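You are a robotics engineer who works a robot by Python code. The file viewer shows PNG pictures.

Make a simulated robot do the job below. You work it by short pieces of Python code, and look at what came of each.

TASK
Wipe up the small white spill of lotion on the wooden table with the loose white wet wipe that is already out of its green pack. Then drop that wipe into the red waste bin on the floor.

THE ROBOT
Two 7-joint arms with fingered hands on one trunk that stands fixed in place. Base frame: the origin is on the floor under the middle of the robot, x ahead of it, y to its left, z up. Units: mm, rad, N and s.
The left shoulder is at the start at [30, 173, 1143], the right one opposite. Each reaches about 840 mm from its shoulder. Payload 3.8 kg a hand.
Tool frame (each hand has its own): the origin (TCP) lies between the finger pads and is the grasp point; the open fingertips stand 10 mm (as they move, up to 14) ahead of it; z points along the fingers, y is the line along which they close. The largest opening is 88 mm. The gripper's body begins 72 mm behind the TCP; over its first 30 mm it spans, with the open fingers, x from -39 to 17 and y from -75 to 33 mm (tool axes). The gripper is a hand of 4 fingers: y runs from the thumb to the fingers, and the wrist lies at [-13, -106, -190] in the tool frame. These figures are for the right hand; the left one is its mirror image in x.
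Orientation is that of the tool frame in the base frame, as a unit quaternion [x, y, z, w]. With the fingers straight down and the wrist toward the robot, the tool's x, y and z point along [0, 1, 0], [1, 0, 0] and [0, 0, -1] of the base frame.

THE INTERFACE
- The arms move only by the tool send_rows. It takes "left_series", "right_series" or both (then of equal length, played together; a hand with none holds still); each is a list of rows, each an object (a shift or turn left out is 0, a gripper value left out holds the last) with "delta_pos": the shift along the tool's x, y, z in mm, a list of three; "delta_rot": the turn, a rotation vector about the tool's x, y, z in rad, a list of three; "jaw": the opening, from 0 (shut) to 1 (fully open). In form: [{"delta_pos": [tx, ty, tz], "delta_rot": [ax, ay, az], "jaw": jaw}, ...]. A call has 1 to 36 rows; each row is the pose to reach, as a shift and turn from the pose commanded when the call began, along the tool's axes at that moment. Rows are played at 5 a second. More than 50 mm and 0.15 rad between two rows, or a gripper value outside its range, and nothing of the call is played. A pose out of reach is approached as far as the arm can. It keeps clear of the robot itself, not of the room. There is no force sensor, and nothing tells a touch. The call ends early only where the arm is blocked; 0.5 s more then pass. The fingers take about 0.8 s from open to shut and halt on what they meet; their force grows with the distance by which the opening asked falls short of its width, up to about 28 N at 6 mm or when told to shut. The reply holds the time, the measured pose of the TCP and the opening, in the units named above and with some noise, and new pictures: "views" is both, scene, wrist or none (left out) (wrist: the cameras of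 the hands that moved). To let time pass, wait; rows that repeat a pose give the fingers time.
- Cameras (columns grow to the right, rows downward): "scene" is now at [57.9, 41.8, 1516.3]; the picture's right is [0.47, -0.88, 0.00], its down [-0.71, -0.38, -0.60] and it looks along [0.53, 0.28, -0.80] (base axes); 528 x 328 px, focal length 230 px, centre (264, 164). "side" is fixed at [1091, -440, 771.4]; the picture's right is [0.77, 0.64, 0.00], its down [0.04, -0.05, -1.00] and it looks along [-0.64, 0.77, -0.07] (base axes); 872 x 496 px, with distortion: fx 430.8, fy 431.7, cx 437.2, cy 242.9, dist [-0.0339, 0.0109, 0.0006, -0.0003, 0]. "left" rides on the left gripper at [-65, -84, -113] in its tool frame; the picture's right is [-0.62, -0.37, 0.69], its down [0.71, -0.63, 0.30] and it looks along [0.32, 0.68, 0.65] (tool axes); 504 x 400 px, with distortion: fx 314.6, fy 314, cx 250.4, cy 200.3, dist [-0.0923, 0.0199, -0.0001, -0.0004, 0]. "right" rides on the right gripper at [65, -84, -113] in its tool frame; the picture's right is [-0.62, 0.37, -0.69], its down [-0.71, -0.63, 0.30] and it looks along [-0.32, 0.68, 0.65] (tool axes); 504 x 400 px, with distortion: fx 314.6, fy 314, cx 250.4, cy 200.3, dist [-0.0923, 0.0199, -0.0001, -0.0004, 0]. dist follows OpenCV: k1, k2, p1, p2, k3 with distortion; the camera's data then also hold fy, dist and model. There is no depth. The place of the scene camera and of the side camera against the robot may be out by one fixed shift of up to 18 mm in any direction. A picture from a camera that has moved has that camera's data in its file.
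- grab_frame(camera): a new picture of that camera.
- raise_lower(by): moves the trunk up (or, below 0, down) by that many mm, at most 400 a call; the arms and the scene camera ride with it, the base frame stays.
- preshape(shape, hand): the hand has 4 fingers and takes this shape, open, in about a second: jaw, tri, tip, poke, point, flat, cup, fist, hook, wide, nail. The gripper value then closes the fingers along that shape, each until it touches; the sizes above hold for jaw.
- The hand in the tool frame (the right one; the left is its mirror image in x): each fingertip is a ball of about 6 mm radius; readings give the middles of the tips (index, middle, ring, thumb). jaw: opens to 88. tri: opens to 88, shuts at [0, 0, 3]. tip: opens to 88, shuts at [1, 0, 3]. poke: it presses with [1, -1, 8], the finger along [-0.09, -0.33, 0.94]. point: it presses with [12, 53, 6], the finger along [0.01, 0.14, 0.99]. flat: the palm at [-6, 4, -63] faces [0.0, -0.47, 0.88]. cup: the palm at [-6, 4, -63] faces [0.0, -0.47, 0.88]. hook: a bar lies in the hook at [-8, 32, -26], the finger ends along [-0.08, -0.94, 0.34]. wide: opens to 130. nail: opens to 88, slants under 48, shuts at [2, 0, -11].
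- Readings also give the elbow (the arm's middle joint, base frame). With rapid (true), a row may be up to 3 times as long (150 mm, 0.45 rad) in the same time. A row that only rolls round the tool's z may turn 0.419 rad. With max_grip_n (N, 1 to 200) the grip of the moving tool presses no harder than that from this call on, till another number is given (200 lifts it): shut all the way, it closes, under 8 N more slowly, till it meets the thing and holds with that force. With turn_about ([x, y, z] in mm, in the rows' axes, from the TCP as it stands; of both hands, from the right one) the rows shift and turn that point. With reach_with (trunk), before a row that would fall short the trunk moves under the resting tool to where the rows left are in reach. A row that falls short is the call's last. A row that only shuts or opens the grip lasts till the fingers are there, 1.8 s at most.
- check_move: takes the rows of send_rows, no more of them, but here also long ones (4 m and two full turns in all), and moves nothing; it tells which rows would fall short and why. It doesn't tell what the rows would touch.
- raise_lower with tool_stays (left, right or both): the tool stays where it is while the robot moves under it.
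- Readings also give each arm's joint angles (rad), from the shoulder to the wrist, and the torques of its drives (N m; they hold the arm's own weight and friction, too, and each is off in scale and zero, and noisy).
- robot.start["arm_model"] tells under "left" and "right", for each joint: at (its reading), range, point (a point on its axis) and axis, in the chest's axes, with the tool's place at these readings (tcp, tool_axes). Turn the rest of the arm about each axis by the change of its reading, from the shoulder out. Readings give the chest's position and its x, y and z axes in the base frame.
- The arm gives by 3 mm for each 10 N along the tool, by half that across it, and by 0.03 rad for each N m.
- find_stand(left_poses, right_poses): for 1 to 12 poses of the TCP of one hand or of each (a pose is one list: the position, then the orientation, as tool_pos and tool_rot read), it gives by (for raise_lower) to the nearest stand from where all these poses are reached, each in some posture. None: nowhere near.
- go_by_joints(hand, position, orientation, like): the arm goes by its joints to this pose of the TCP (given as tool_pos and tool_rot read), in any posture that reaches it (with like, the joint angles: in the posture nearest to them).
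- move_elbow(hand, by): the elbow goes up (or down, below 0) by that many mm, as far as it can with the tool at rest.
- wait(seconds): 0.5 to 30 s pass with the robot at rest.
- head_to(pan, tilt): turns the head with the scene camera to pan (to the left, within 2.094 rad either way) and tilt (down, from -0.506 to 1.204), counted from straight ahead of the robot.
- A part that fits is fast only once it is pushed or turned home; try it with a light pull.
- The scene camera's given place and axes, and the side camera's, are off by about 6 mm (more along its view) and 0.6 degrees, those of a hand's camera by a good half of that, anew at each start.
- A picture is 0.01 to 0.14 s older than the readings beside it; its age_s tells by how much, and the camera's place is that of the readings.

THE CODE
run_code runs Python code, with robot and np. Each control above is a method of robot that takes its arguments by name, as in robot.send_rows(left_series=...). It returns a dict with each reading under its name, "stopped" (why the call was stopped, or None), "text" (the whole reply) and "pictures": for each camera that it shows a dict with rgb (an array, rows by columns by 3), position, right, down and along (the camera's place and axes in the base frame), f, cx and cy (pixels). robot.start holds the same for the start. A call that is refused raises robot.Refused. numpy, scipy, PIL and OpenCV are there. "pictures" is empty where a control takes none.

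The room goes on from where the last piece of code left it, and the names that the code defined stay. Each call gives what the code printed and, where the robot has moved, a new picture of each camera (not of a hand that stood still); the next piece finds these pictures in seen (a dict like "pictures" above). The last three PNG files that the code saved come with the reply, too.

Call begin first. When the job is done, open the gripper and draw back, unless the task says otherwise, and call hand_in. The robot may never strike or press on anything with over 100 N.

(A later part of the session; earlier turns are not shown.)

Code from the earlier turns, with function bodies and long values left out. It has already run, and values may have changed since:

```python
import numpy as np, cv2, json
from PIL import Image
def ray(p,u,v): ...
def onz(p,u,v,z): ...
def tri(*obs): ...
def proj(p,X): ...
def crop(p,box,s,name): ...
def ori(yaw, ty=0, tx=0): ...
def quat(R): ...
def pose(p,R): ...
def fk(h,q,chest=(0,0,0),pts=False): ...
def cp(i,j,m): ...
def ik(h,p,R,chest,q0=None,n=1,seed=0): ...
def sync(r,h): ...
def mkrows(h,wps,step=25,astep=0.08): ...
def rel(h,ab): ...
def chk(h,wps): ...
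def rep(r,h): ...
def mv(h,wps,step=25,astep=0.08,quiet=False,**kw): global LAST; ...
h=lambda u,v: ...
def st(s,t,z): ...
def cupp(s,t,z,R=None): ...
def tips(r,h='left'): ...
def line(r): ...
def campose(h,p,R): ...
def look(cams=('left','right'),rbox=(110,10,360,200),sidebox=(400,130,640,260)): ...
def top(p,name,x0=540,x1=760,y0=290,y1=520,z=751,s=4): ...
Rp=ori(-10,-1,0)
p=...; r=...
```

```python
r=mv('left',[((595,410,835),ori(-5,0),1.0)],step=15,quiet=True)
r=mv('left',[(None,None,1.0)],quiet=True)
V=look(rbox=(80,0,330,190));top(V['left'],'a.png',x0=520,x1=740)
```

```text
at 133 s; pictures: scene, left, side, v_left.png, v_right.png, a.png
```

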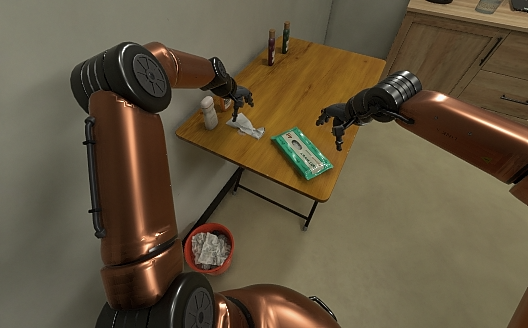

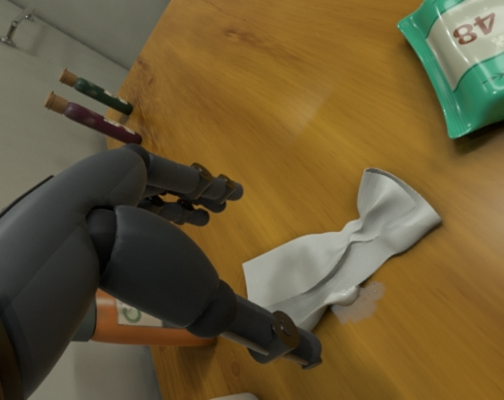

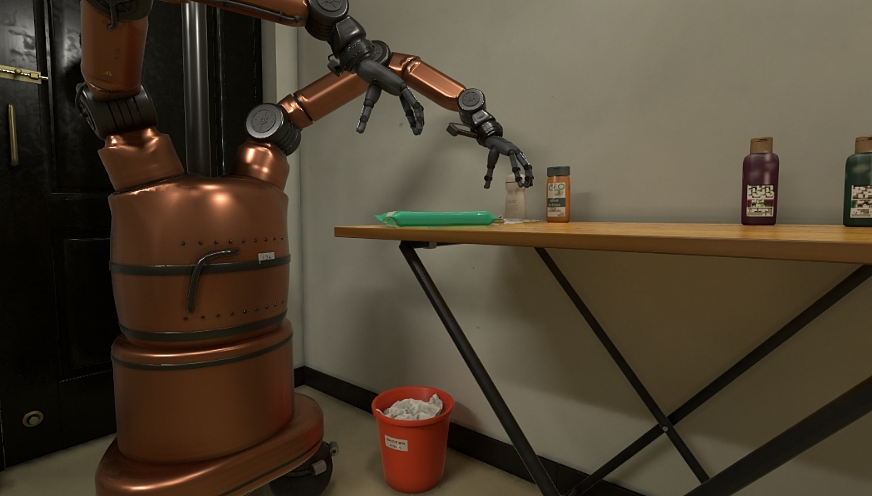

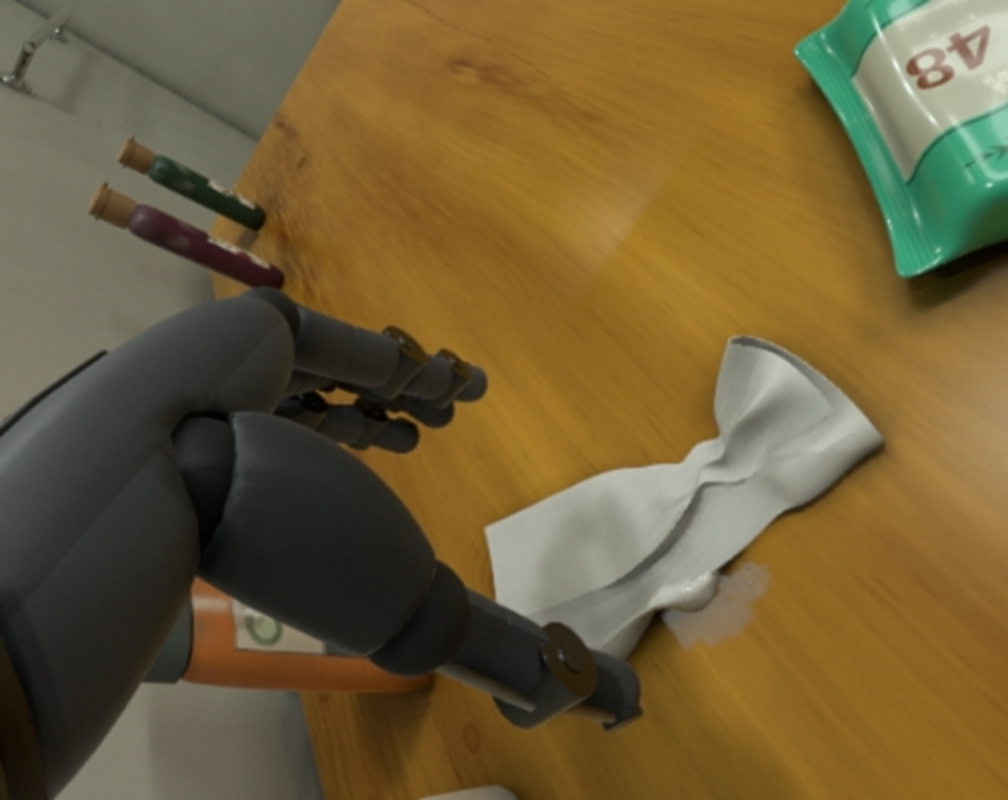

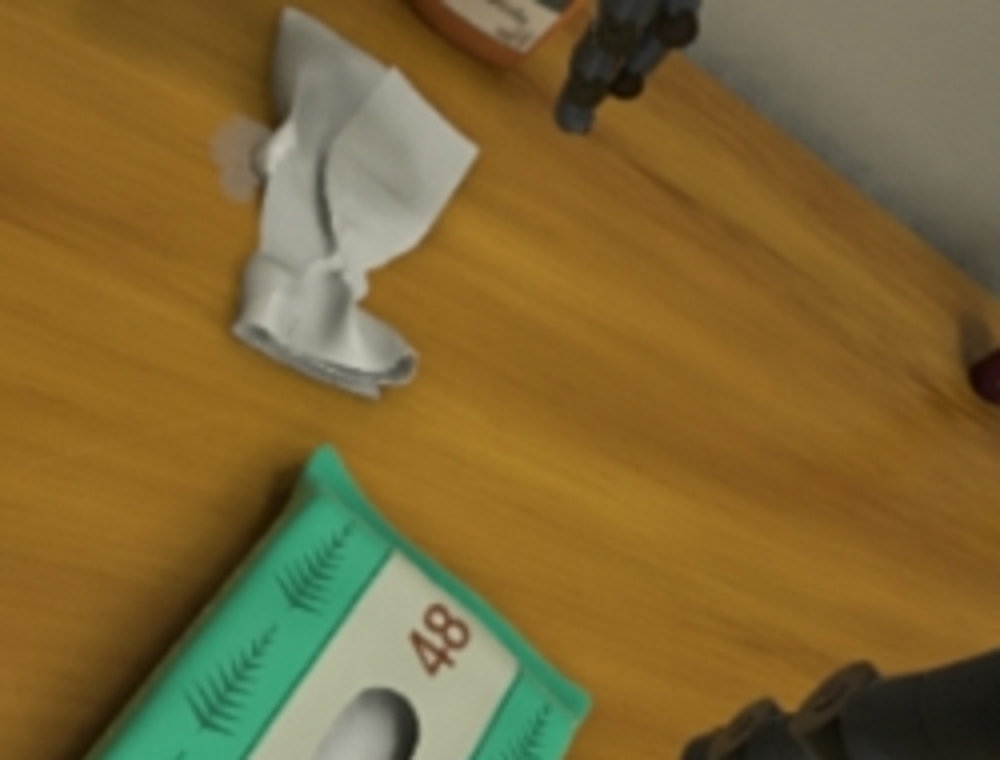

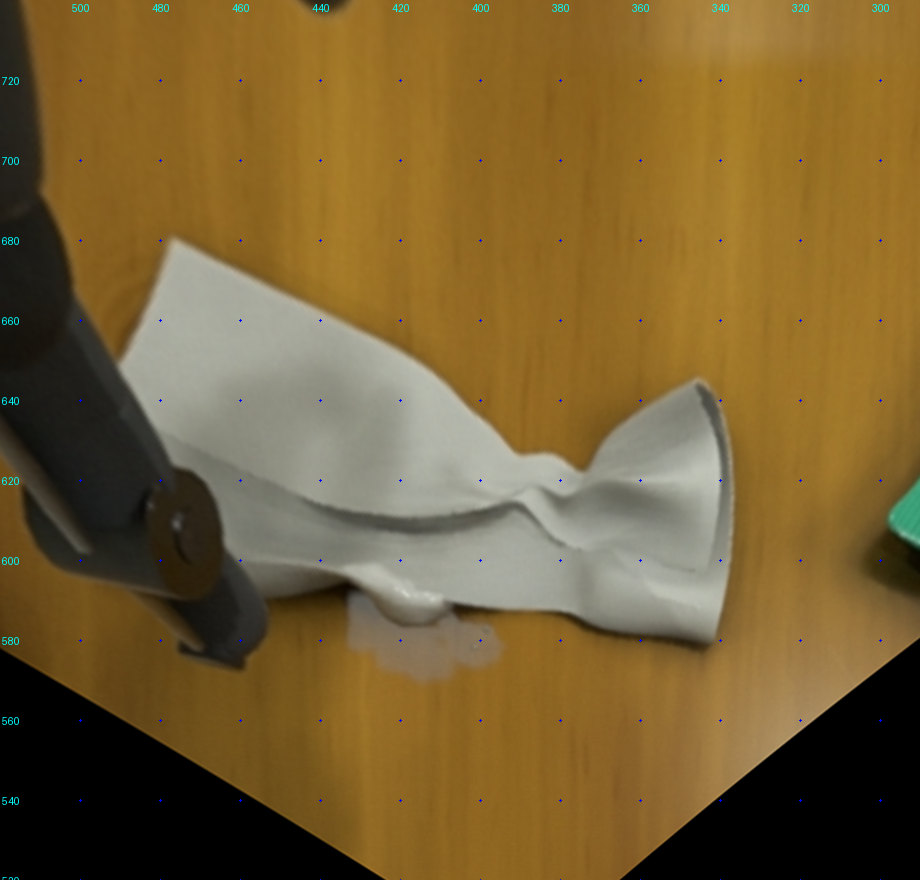

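```python
A=V['left'];robot.wait(seconds=30);B=robot.grab_frame(camera='left')['pictures']['left']
im=np.hstack([A['rgb'][240:350,280:410],B['rgb'][240:350,280:410]]);Image.fromarray(im).resize((1300,550),Image.BICUBIC).save('a.png')
```

```text
at 165 s; pictures: scene, side, a.png
```

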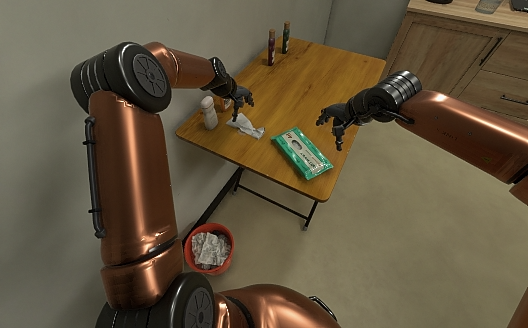

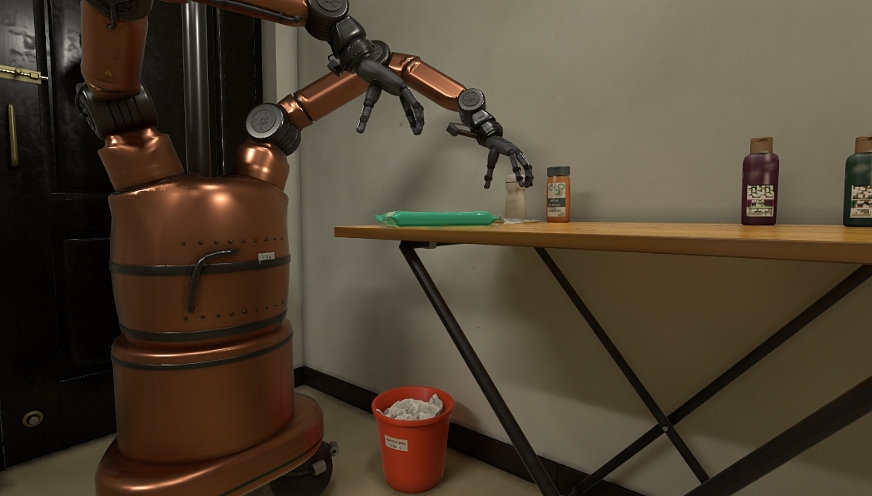

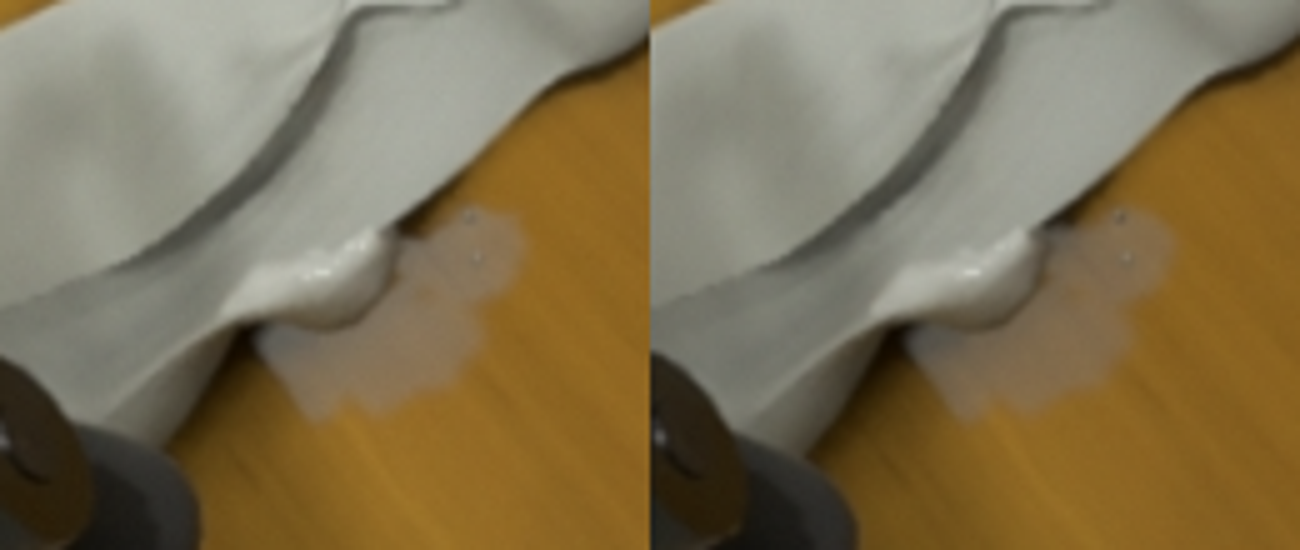

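```python
Rp=ori(-5,-1,0)
r=mv('left',[((602,382,800),Rp,0.55),((602,382,768),Rp)],step=10,quiet=True)
r=mv('left',[((602,382,761),Rp),((602,382,758.5),Rp)],step=3,quiet=True);line(r);print(tips(r))
p=robot.grab_frame(camera='left')['pictures']['left'];crop(p,(0,0,504,400),2,'a.png')
for j in (0.4,0.28,0.16):
    r=mv('left',[(None,None,j)],quiet=True,max_grip_n=6);print(j,r['left_width'],r['left_fingertips'])
V=look(rbox=(80,0,330,190))
```

```text
err [0.5 0.1 2.5] tipz [758.6 758.3 760.8 759.2] loc [2.6, 2.6, -0.2, 1.7] tau [-3.47, -13.24, 2.85, -3.85, -0.04, -0.01, 0.05] None
[[632.  373.9 758.6]
 [633.1 388.5 758.3]
 [634.4 402.6 760.8]
 [571.9 384.6 759.2]]
0.4 37.6 [[-3.7, 23.3, 2.7], [8.9, 26.3, 2.9], [22.8, 24.0, 0.6], [-0.2, -23.4, 3.2]]
0.28 22.5 [[-5.1, 13.5, 3.2], [8.9, 18.6, 2.4], [22.8, 12.9, 0.4], [0.3, -12.3, 0.9]]
0.16 16.5 [[-5.1, 10.4, 2.2], [7.9, 14.6, 3.3], [23.6, 9.3, -0.3], [-1.2, -7.7, 0.3]]
at 174 s; pictures: scene, left, side, a.png, v_left.png, v_right.png
```

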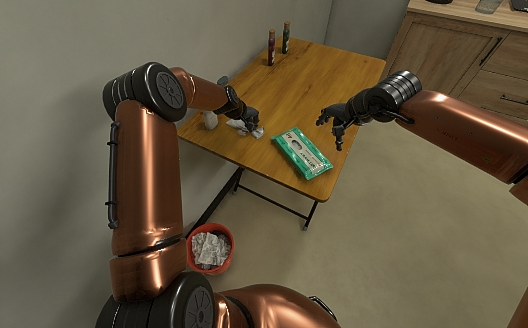

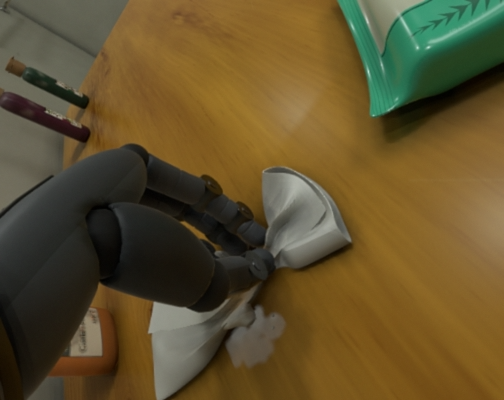

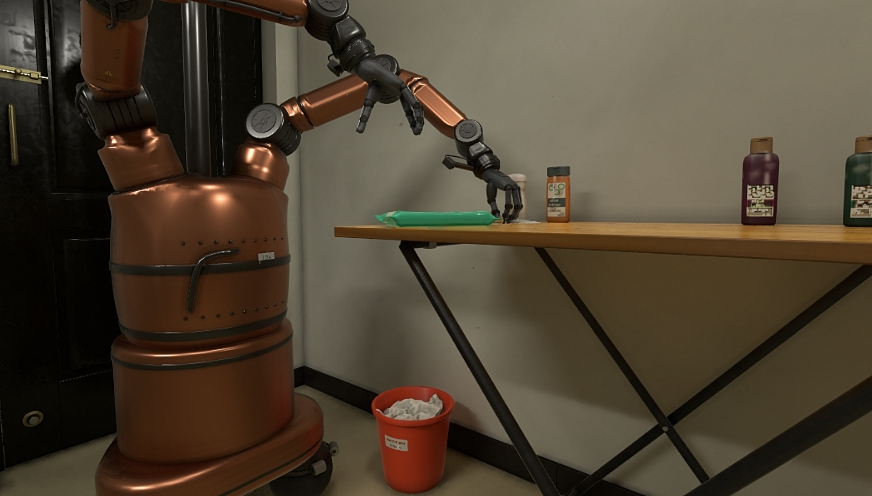

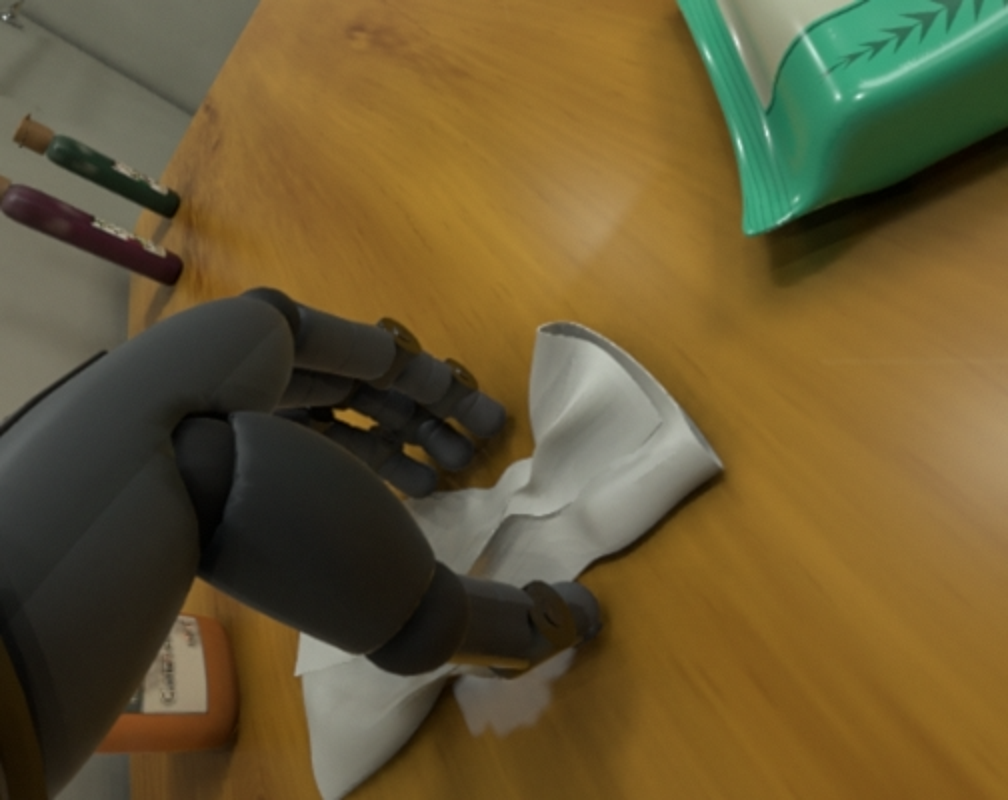

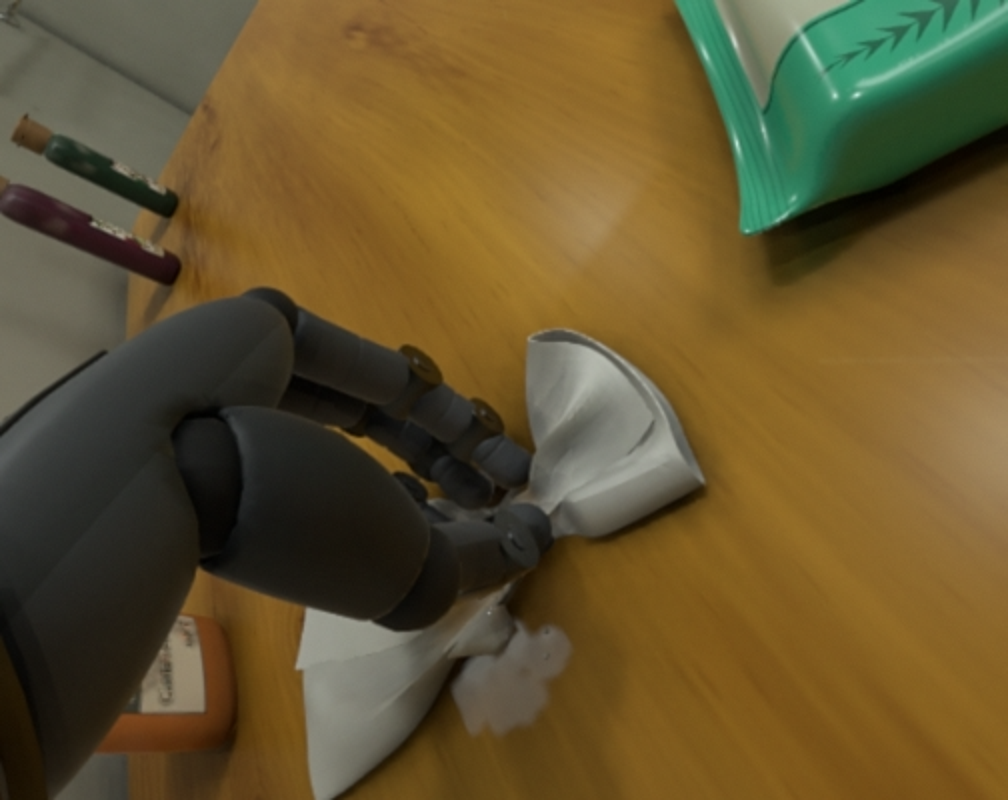

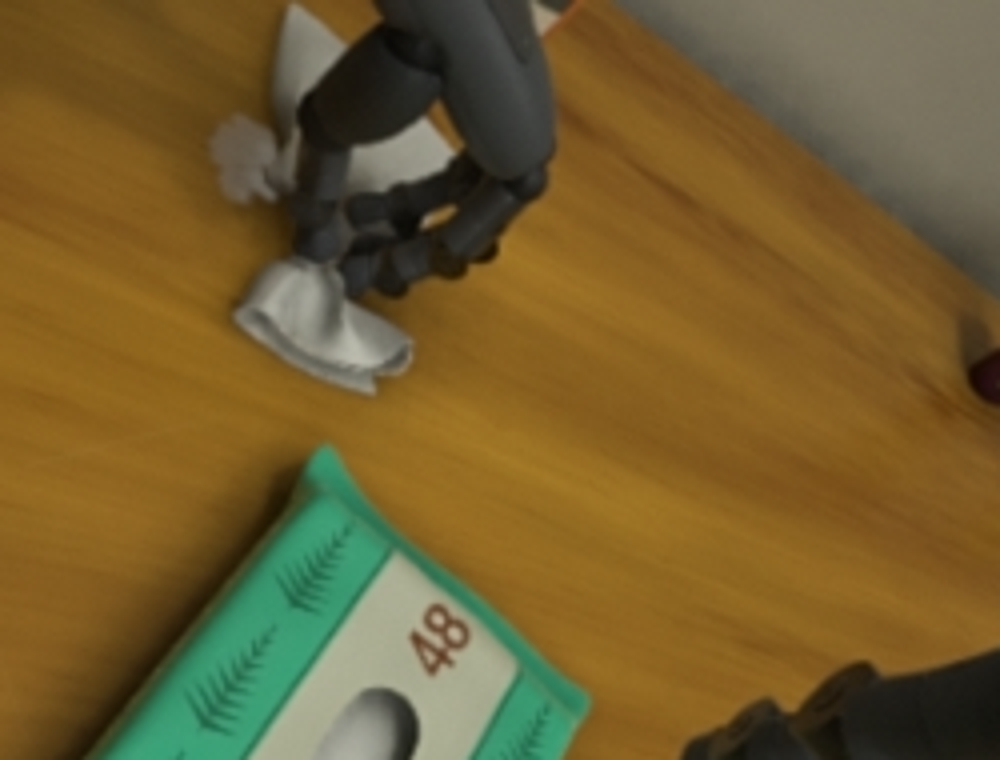

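```python
r=mv('left',[((602,382,757.5),Rp)],quiet=True);line(r)
for j in (0.08,0.0):
    r=mv('left',[(None,None,j)],quiet=True,max_grip_n=6);print(j,r['left_width'],r['left_fingertips'])
p=robot.grab_frame(camera='left')['pictures']['left'];crop(p,(0,0,504,400),2,'a.png')
r=mv('left',[((602,382,778),Rp)],step=4,quiet=True);line(r);print(r['left_width'],r['left_fingertips'])
V=look(rbox=(80,0,330,190))
```

```text
err [0.3 0.1 2.2] tipz [755.9 757.1 759.  757.4] loc [3.9, 2.4, 0.3, 2.3] tau [-2.72, -13.8, 2.1, -4.42, -0.13, -0.02, -0.01] None
0.08 10.4 [[-5.0, 6.1, 1.7], [9.3, 9.5, 2.4], [23.1, 4.7, -0.2], [-1.1, -5.1, 0.0]]
0.0 8.5 [[-5.0, 6.1, 1.7], [8.8, 8.5, 2.0], [21.9, 3.8, -0.5], [-0.9, -4.2, -0.7]]
err [ 0.6 -1.2 -0.1] tipz [773.8 775.  777.7 775.8] loc [4.2, 2.7, -0.2, 2.1] tau [-4.2, -14.72, 3.18, -5.54, 0.05, -0.25, 0.05] None
0.0 [[-5.0, 2.7, 4.2], [9.3, 3.1, 2.7], [22.9, 2.5, -0.2], [1.6, -3.0, 2.1]]
at 179 s; pictures: scene, left, side, a.png, v_left.png, v_right.png
```

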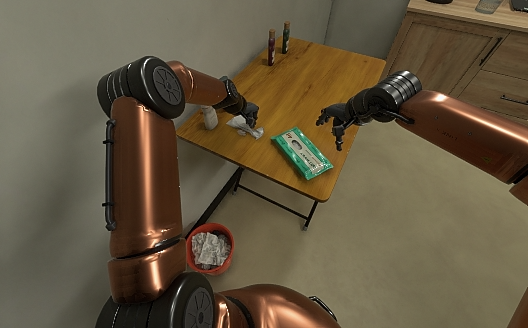

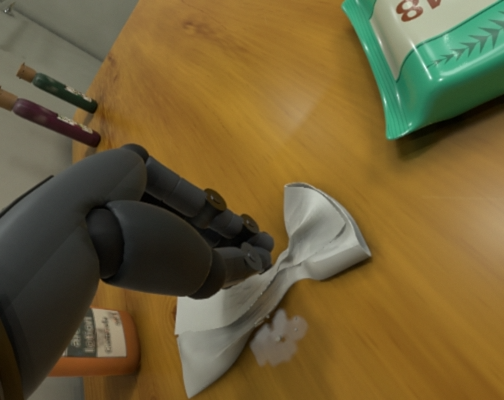

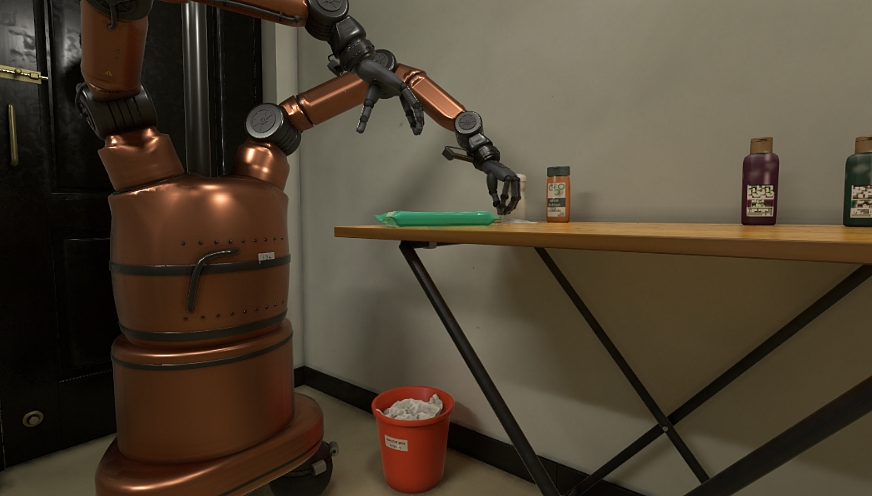

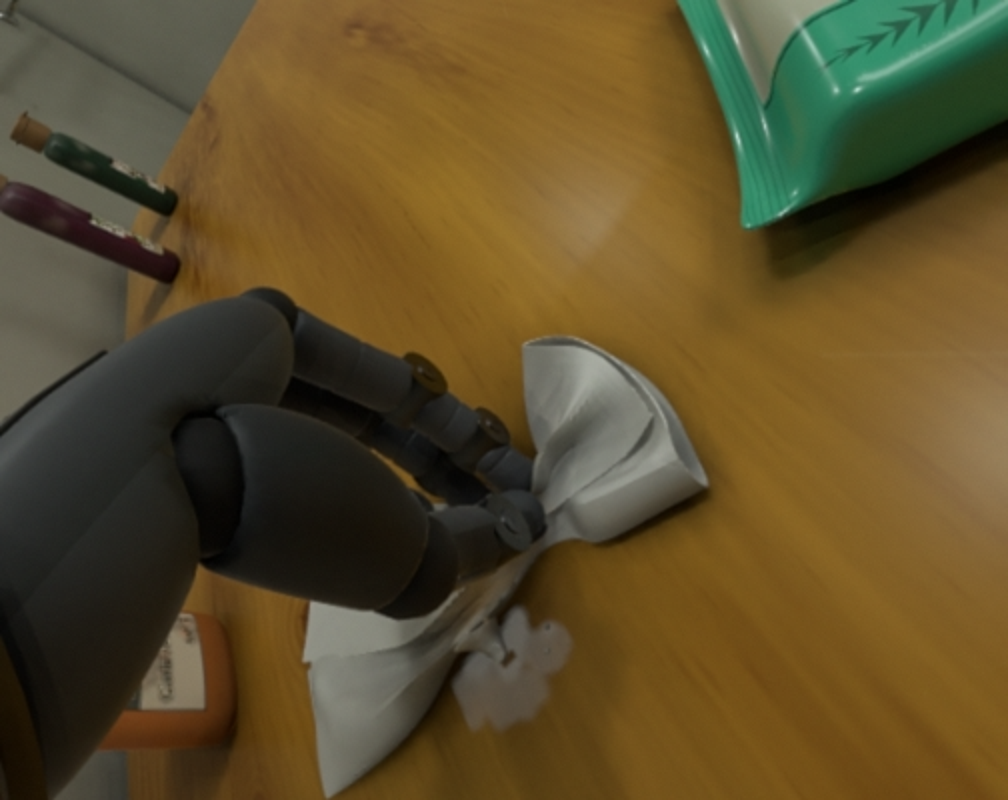

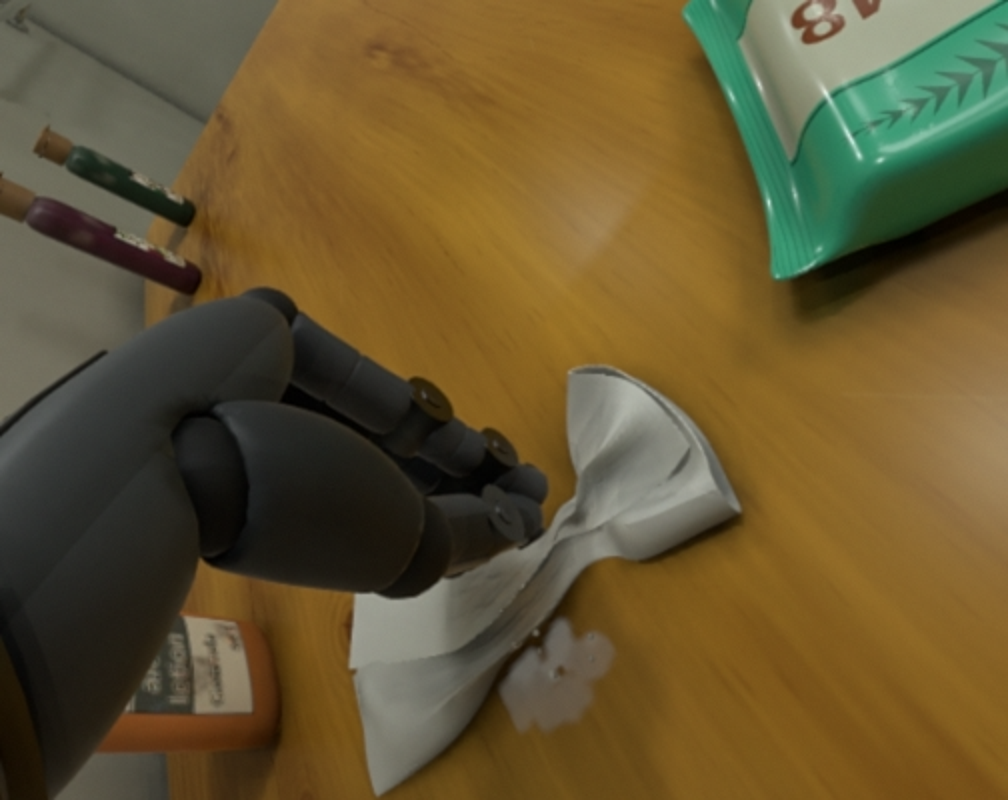

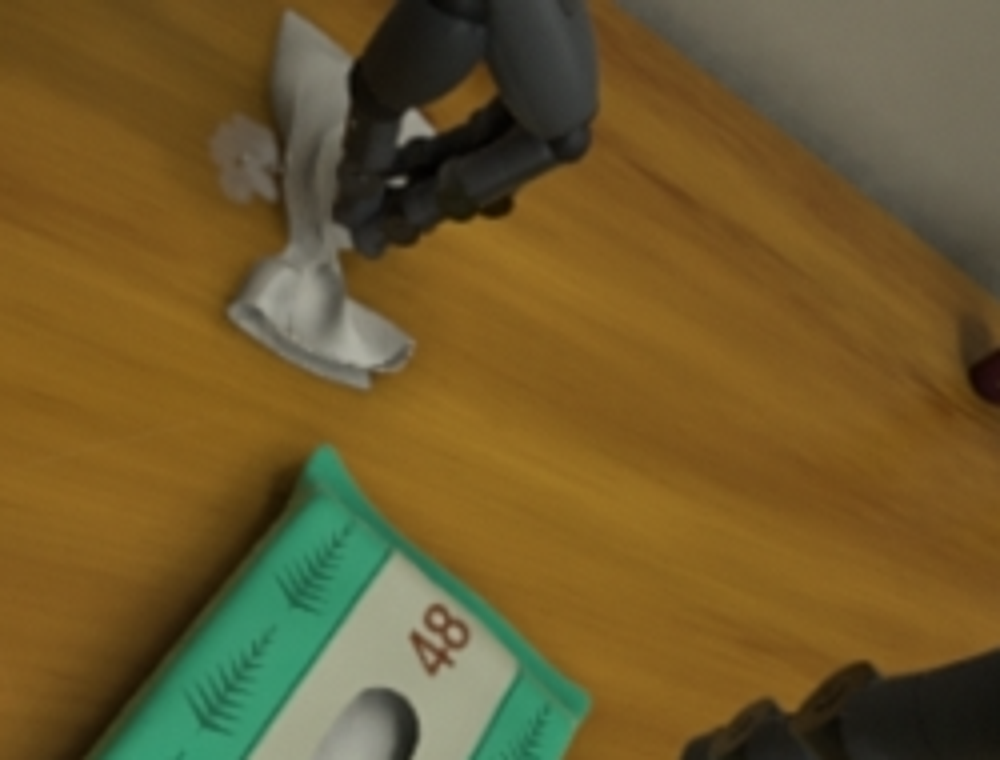

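```python
r=mv('left',[((600,410,830),Rp,0.2)],step=12,quiet=True)
V=look(('left',));top(V['left'],'a.png',x0=520,x1=740)
r=mv('left',[((622,432,790),Rp),((622,432,768),Rp)],step=10,quiet=True)
r=mv('left',[((622,432,761),Rp),((622,432,758),Rp)],step=3,quiet=True);line(r);print(tips(r))
V=look(rbox=(80,0,330,190))
```

```text
err [ 1.1 -1.2  2.6] tipz [758.  756.7 760.7 757.6] loc [2.7, 3.8, -0.4, 3.0] tau [-3.97, -13.11, 1.92, -3.86, -0.06, 0.11, 0.09] None
[[636.2 424.5 758. ]
 [639.  438.4 756.7]
 [640.3 452.5 760.7]
 [608.4 432.3 757.6]]
at 191 s; pictures: scene, left, side, a.png, v_left.png, v_right.png
```

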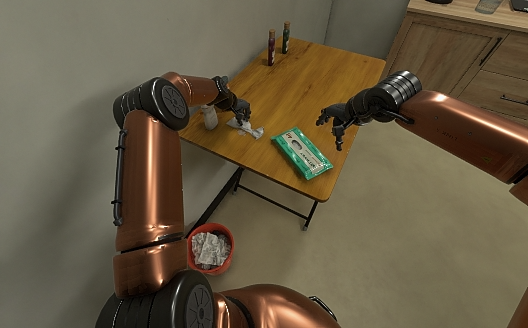

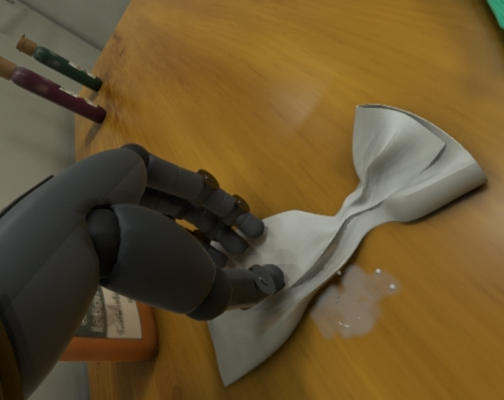

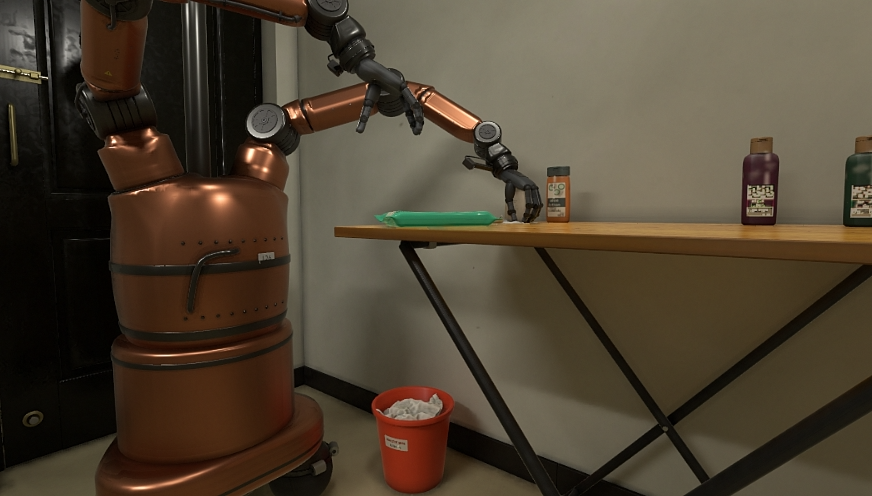

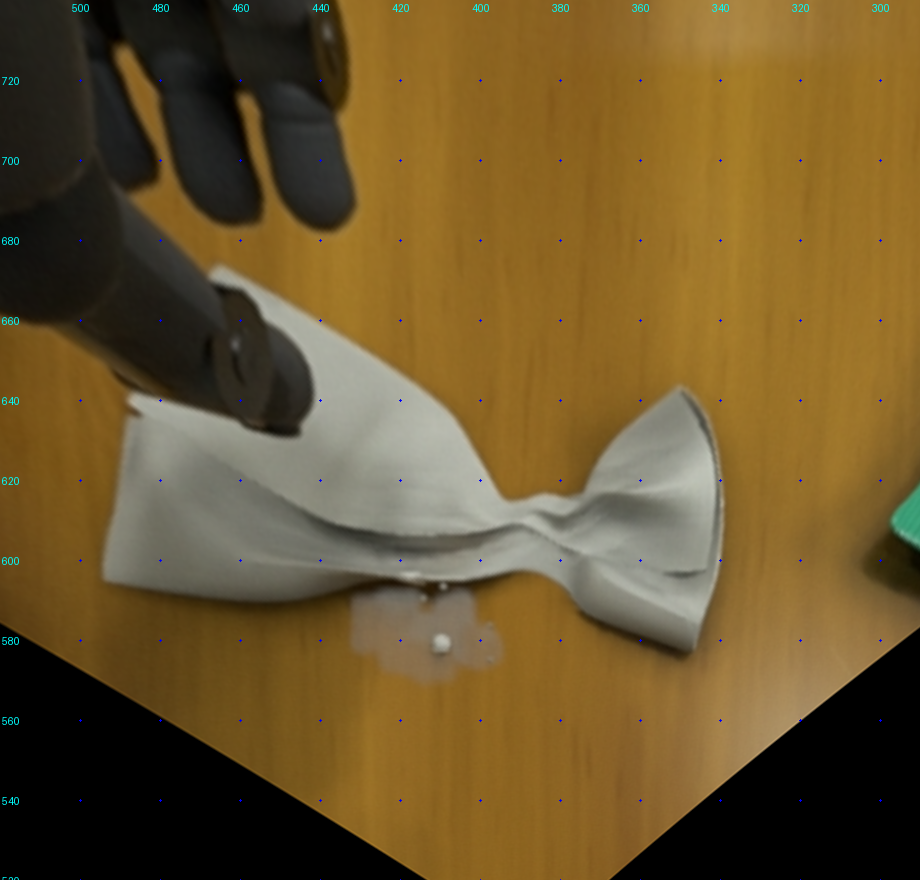

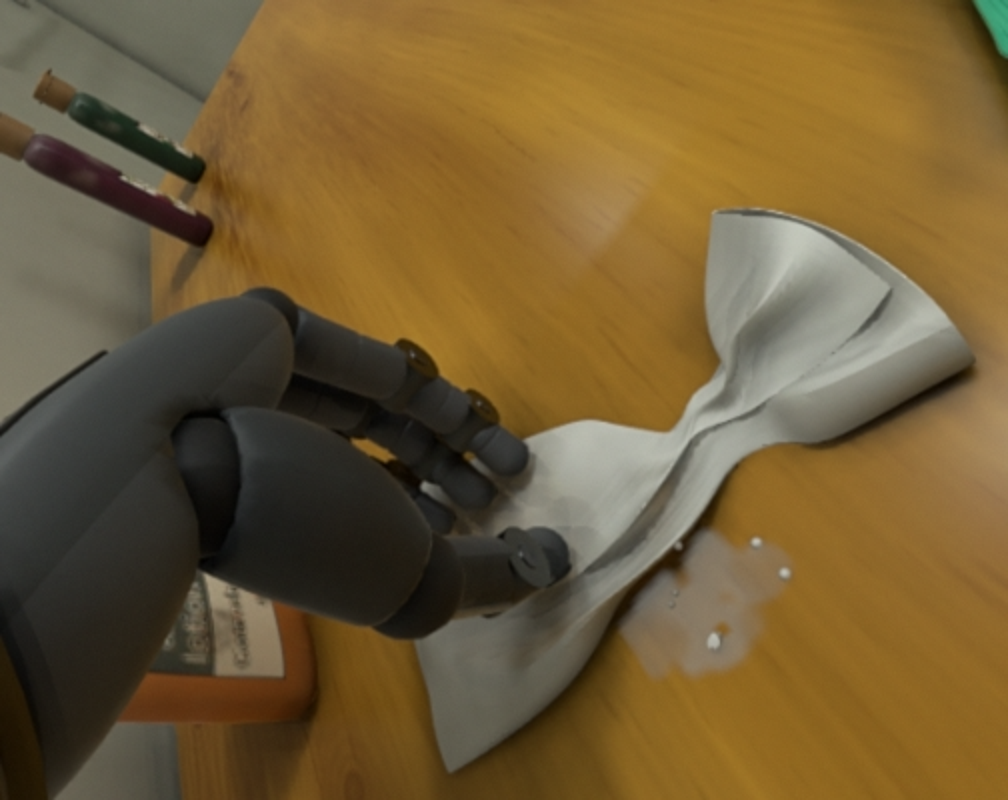

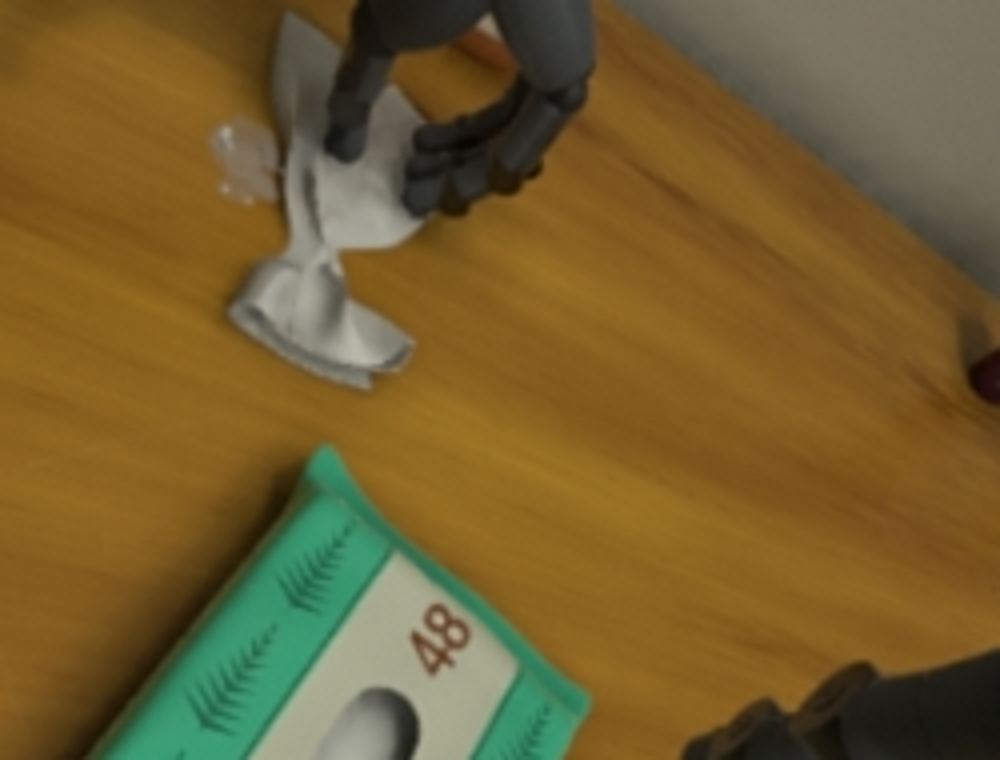

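```python
r=mv('left',[((598,418,758),Rp)],step=4,quiet=True);line(r)
p=robot.grab_frame(camera='left')['pictures']['left'];crop(p,(0,0,504,400),2,'a.png')
r=mv('left',[((572,410,758),Rp)],step=4,quiet=True);line(r);print(tips(r))
V=look(rbox=(80,0,330,190))
```

```text
err [-0.4 -2.   1.7] tipz [758.3 757.3 759.3 759. ] loc [1.5, 2.2, 0.0, 0.7] tau [-3.73, -14.55, 3.04, -4.74, 0.05, 0.0, 0.06] None
err [ 1.4 -2.   1.9] tipz [758.1 756.  759.4 757.7] loc [1.9, 3.8, 0.2, 2.2] tau [-2.75, -12.66, 2.47, -2.98, -0.04, 0.2, 0.04] None
[[584.9 401.5 758.1]
 [585.1 416.4 756. ]
 [581.4 430.4 759.4]
 [562.7 408.8 757.7]]
at 198 s; pictures: scene, left, side, a.png, v_left.png, v_right.png
```

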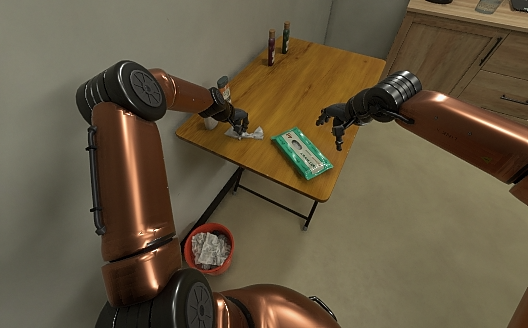

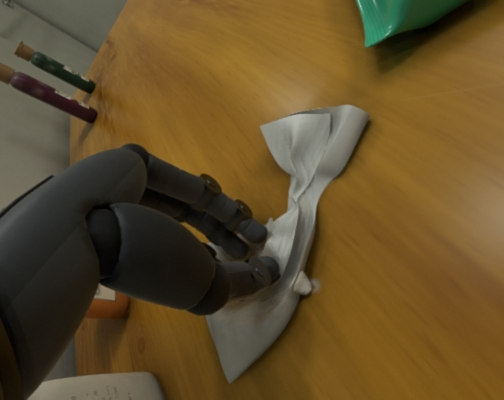

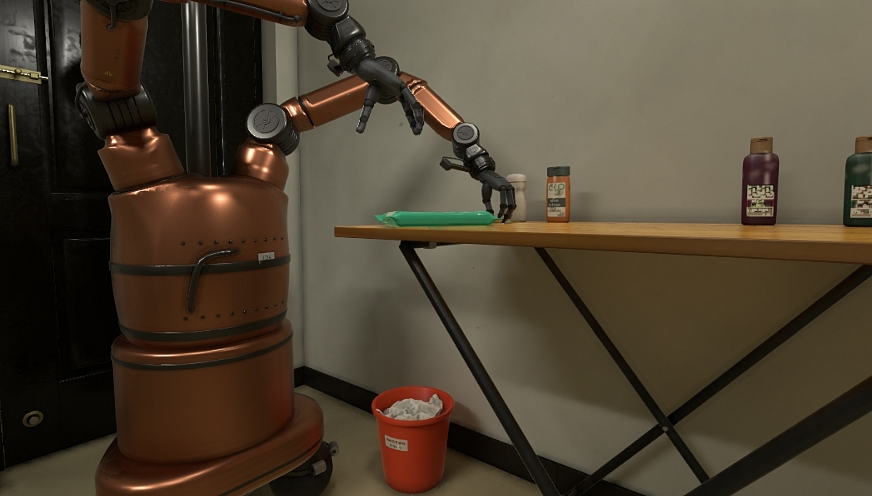

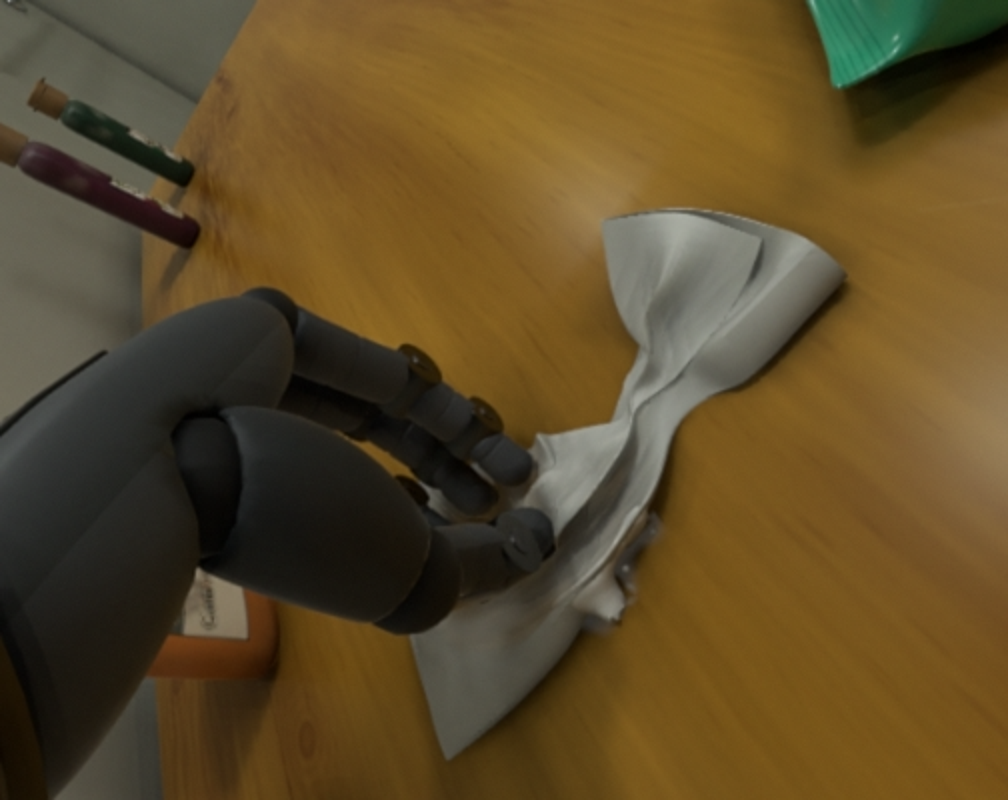

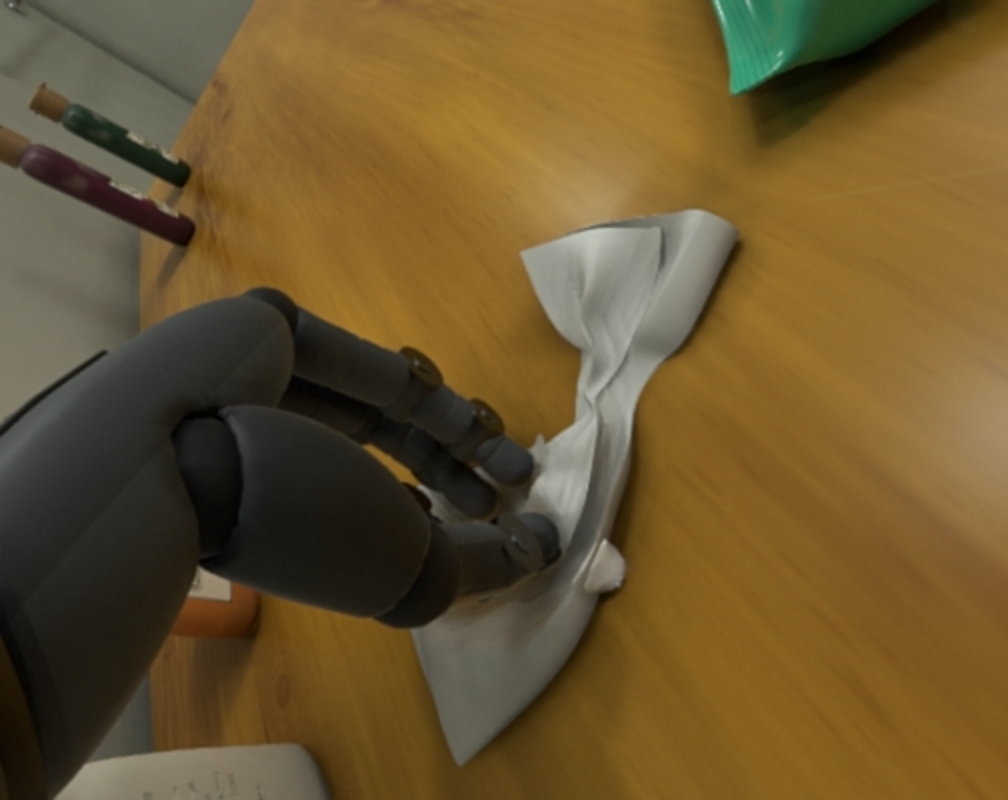

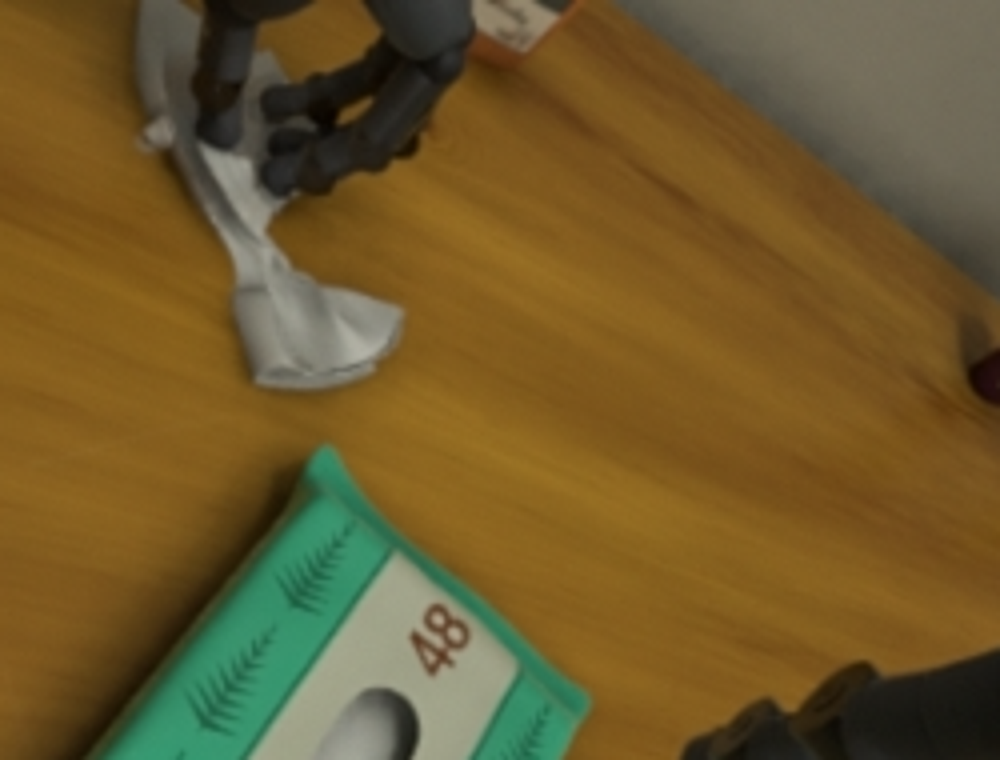

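```python
r=mv('left',[((556,404,757.5),Rp),((560,390,757.5),Rp)],step=3,quiet=True);line(r)
p=robot.grab_frame(camera='left')['pictures']['left'];crop(p,(0,0,504,400),2,'a.png')
r=mv('left',[((580,396,757.5),Rp),((590,412,757.5),Rp),((618,420,757.5),Rp)],step=4,quiet=True);line(r);print(tips(r))
V=look(rbox=(60,0,310,190))
```

```text
err [ 1.7 -0.6  3.2] tipz [757.  756.7 760.5 758.8] loc [3.7, 3.8, -0.1, 1.9] tau [-4.3, -11.81, 2.71, -2.52, 0.05, 0.19, 0.16] None
err [ 0.1 -1.3  2.4] tipz [756.3 755.9 759.5 757.5] loc [3.7, 3.8, -0.1, 2.4] tau [-4.18, -14.42, 2.39, -4.69, -0.03, -0.27, 0.08] None
[[627.  412.9 756.3]
 [629.8 427.1 755.9]
 [624.6 441.5 759.5]
 [605.9 417.7 757.5]]
at 208 s; pictures: scene, left, side, a.png, v_left.png, v_right.png
```

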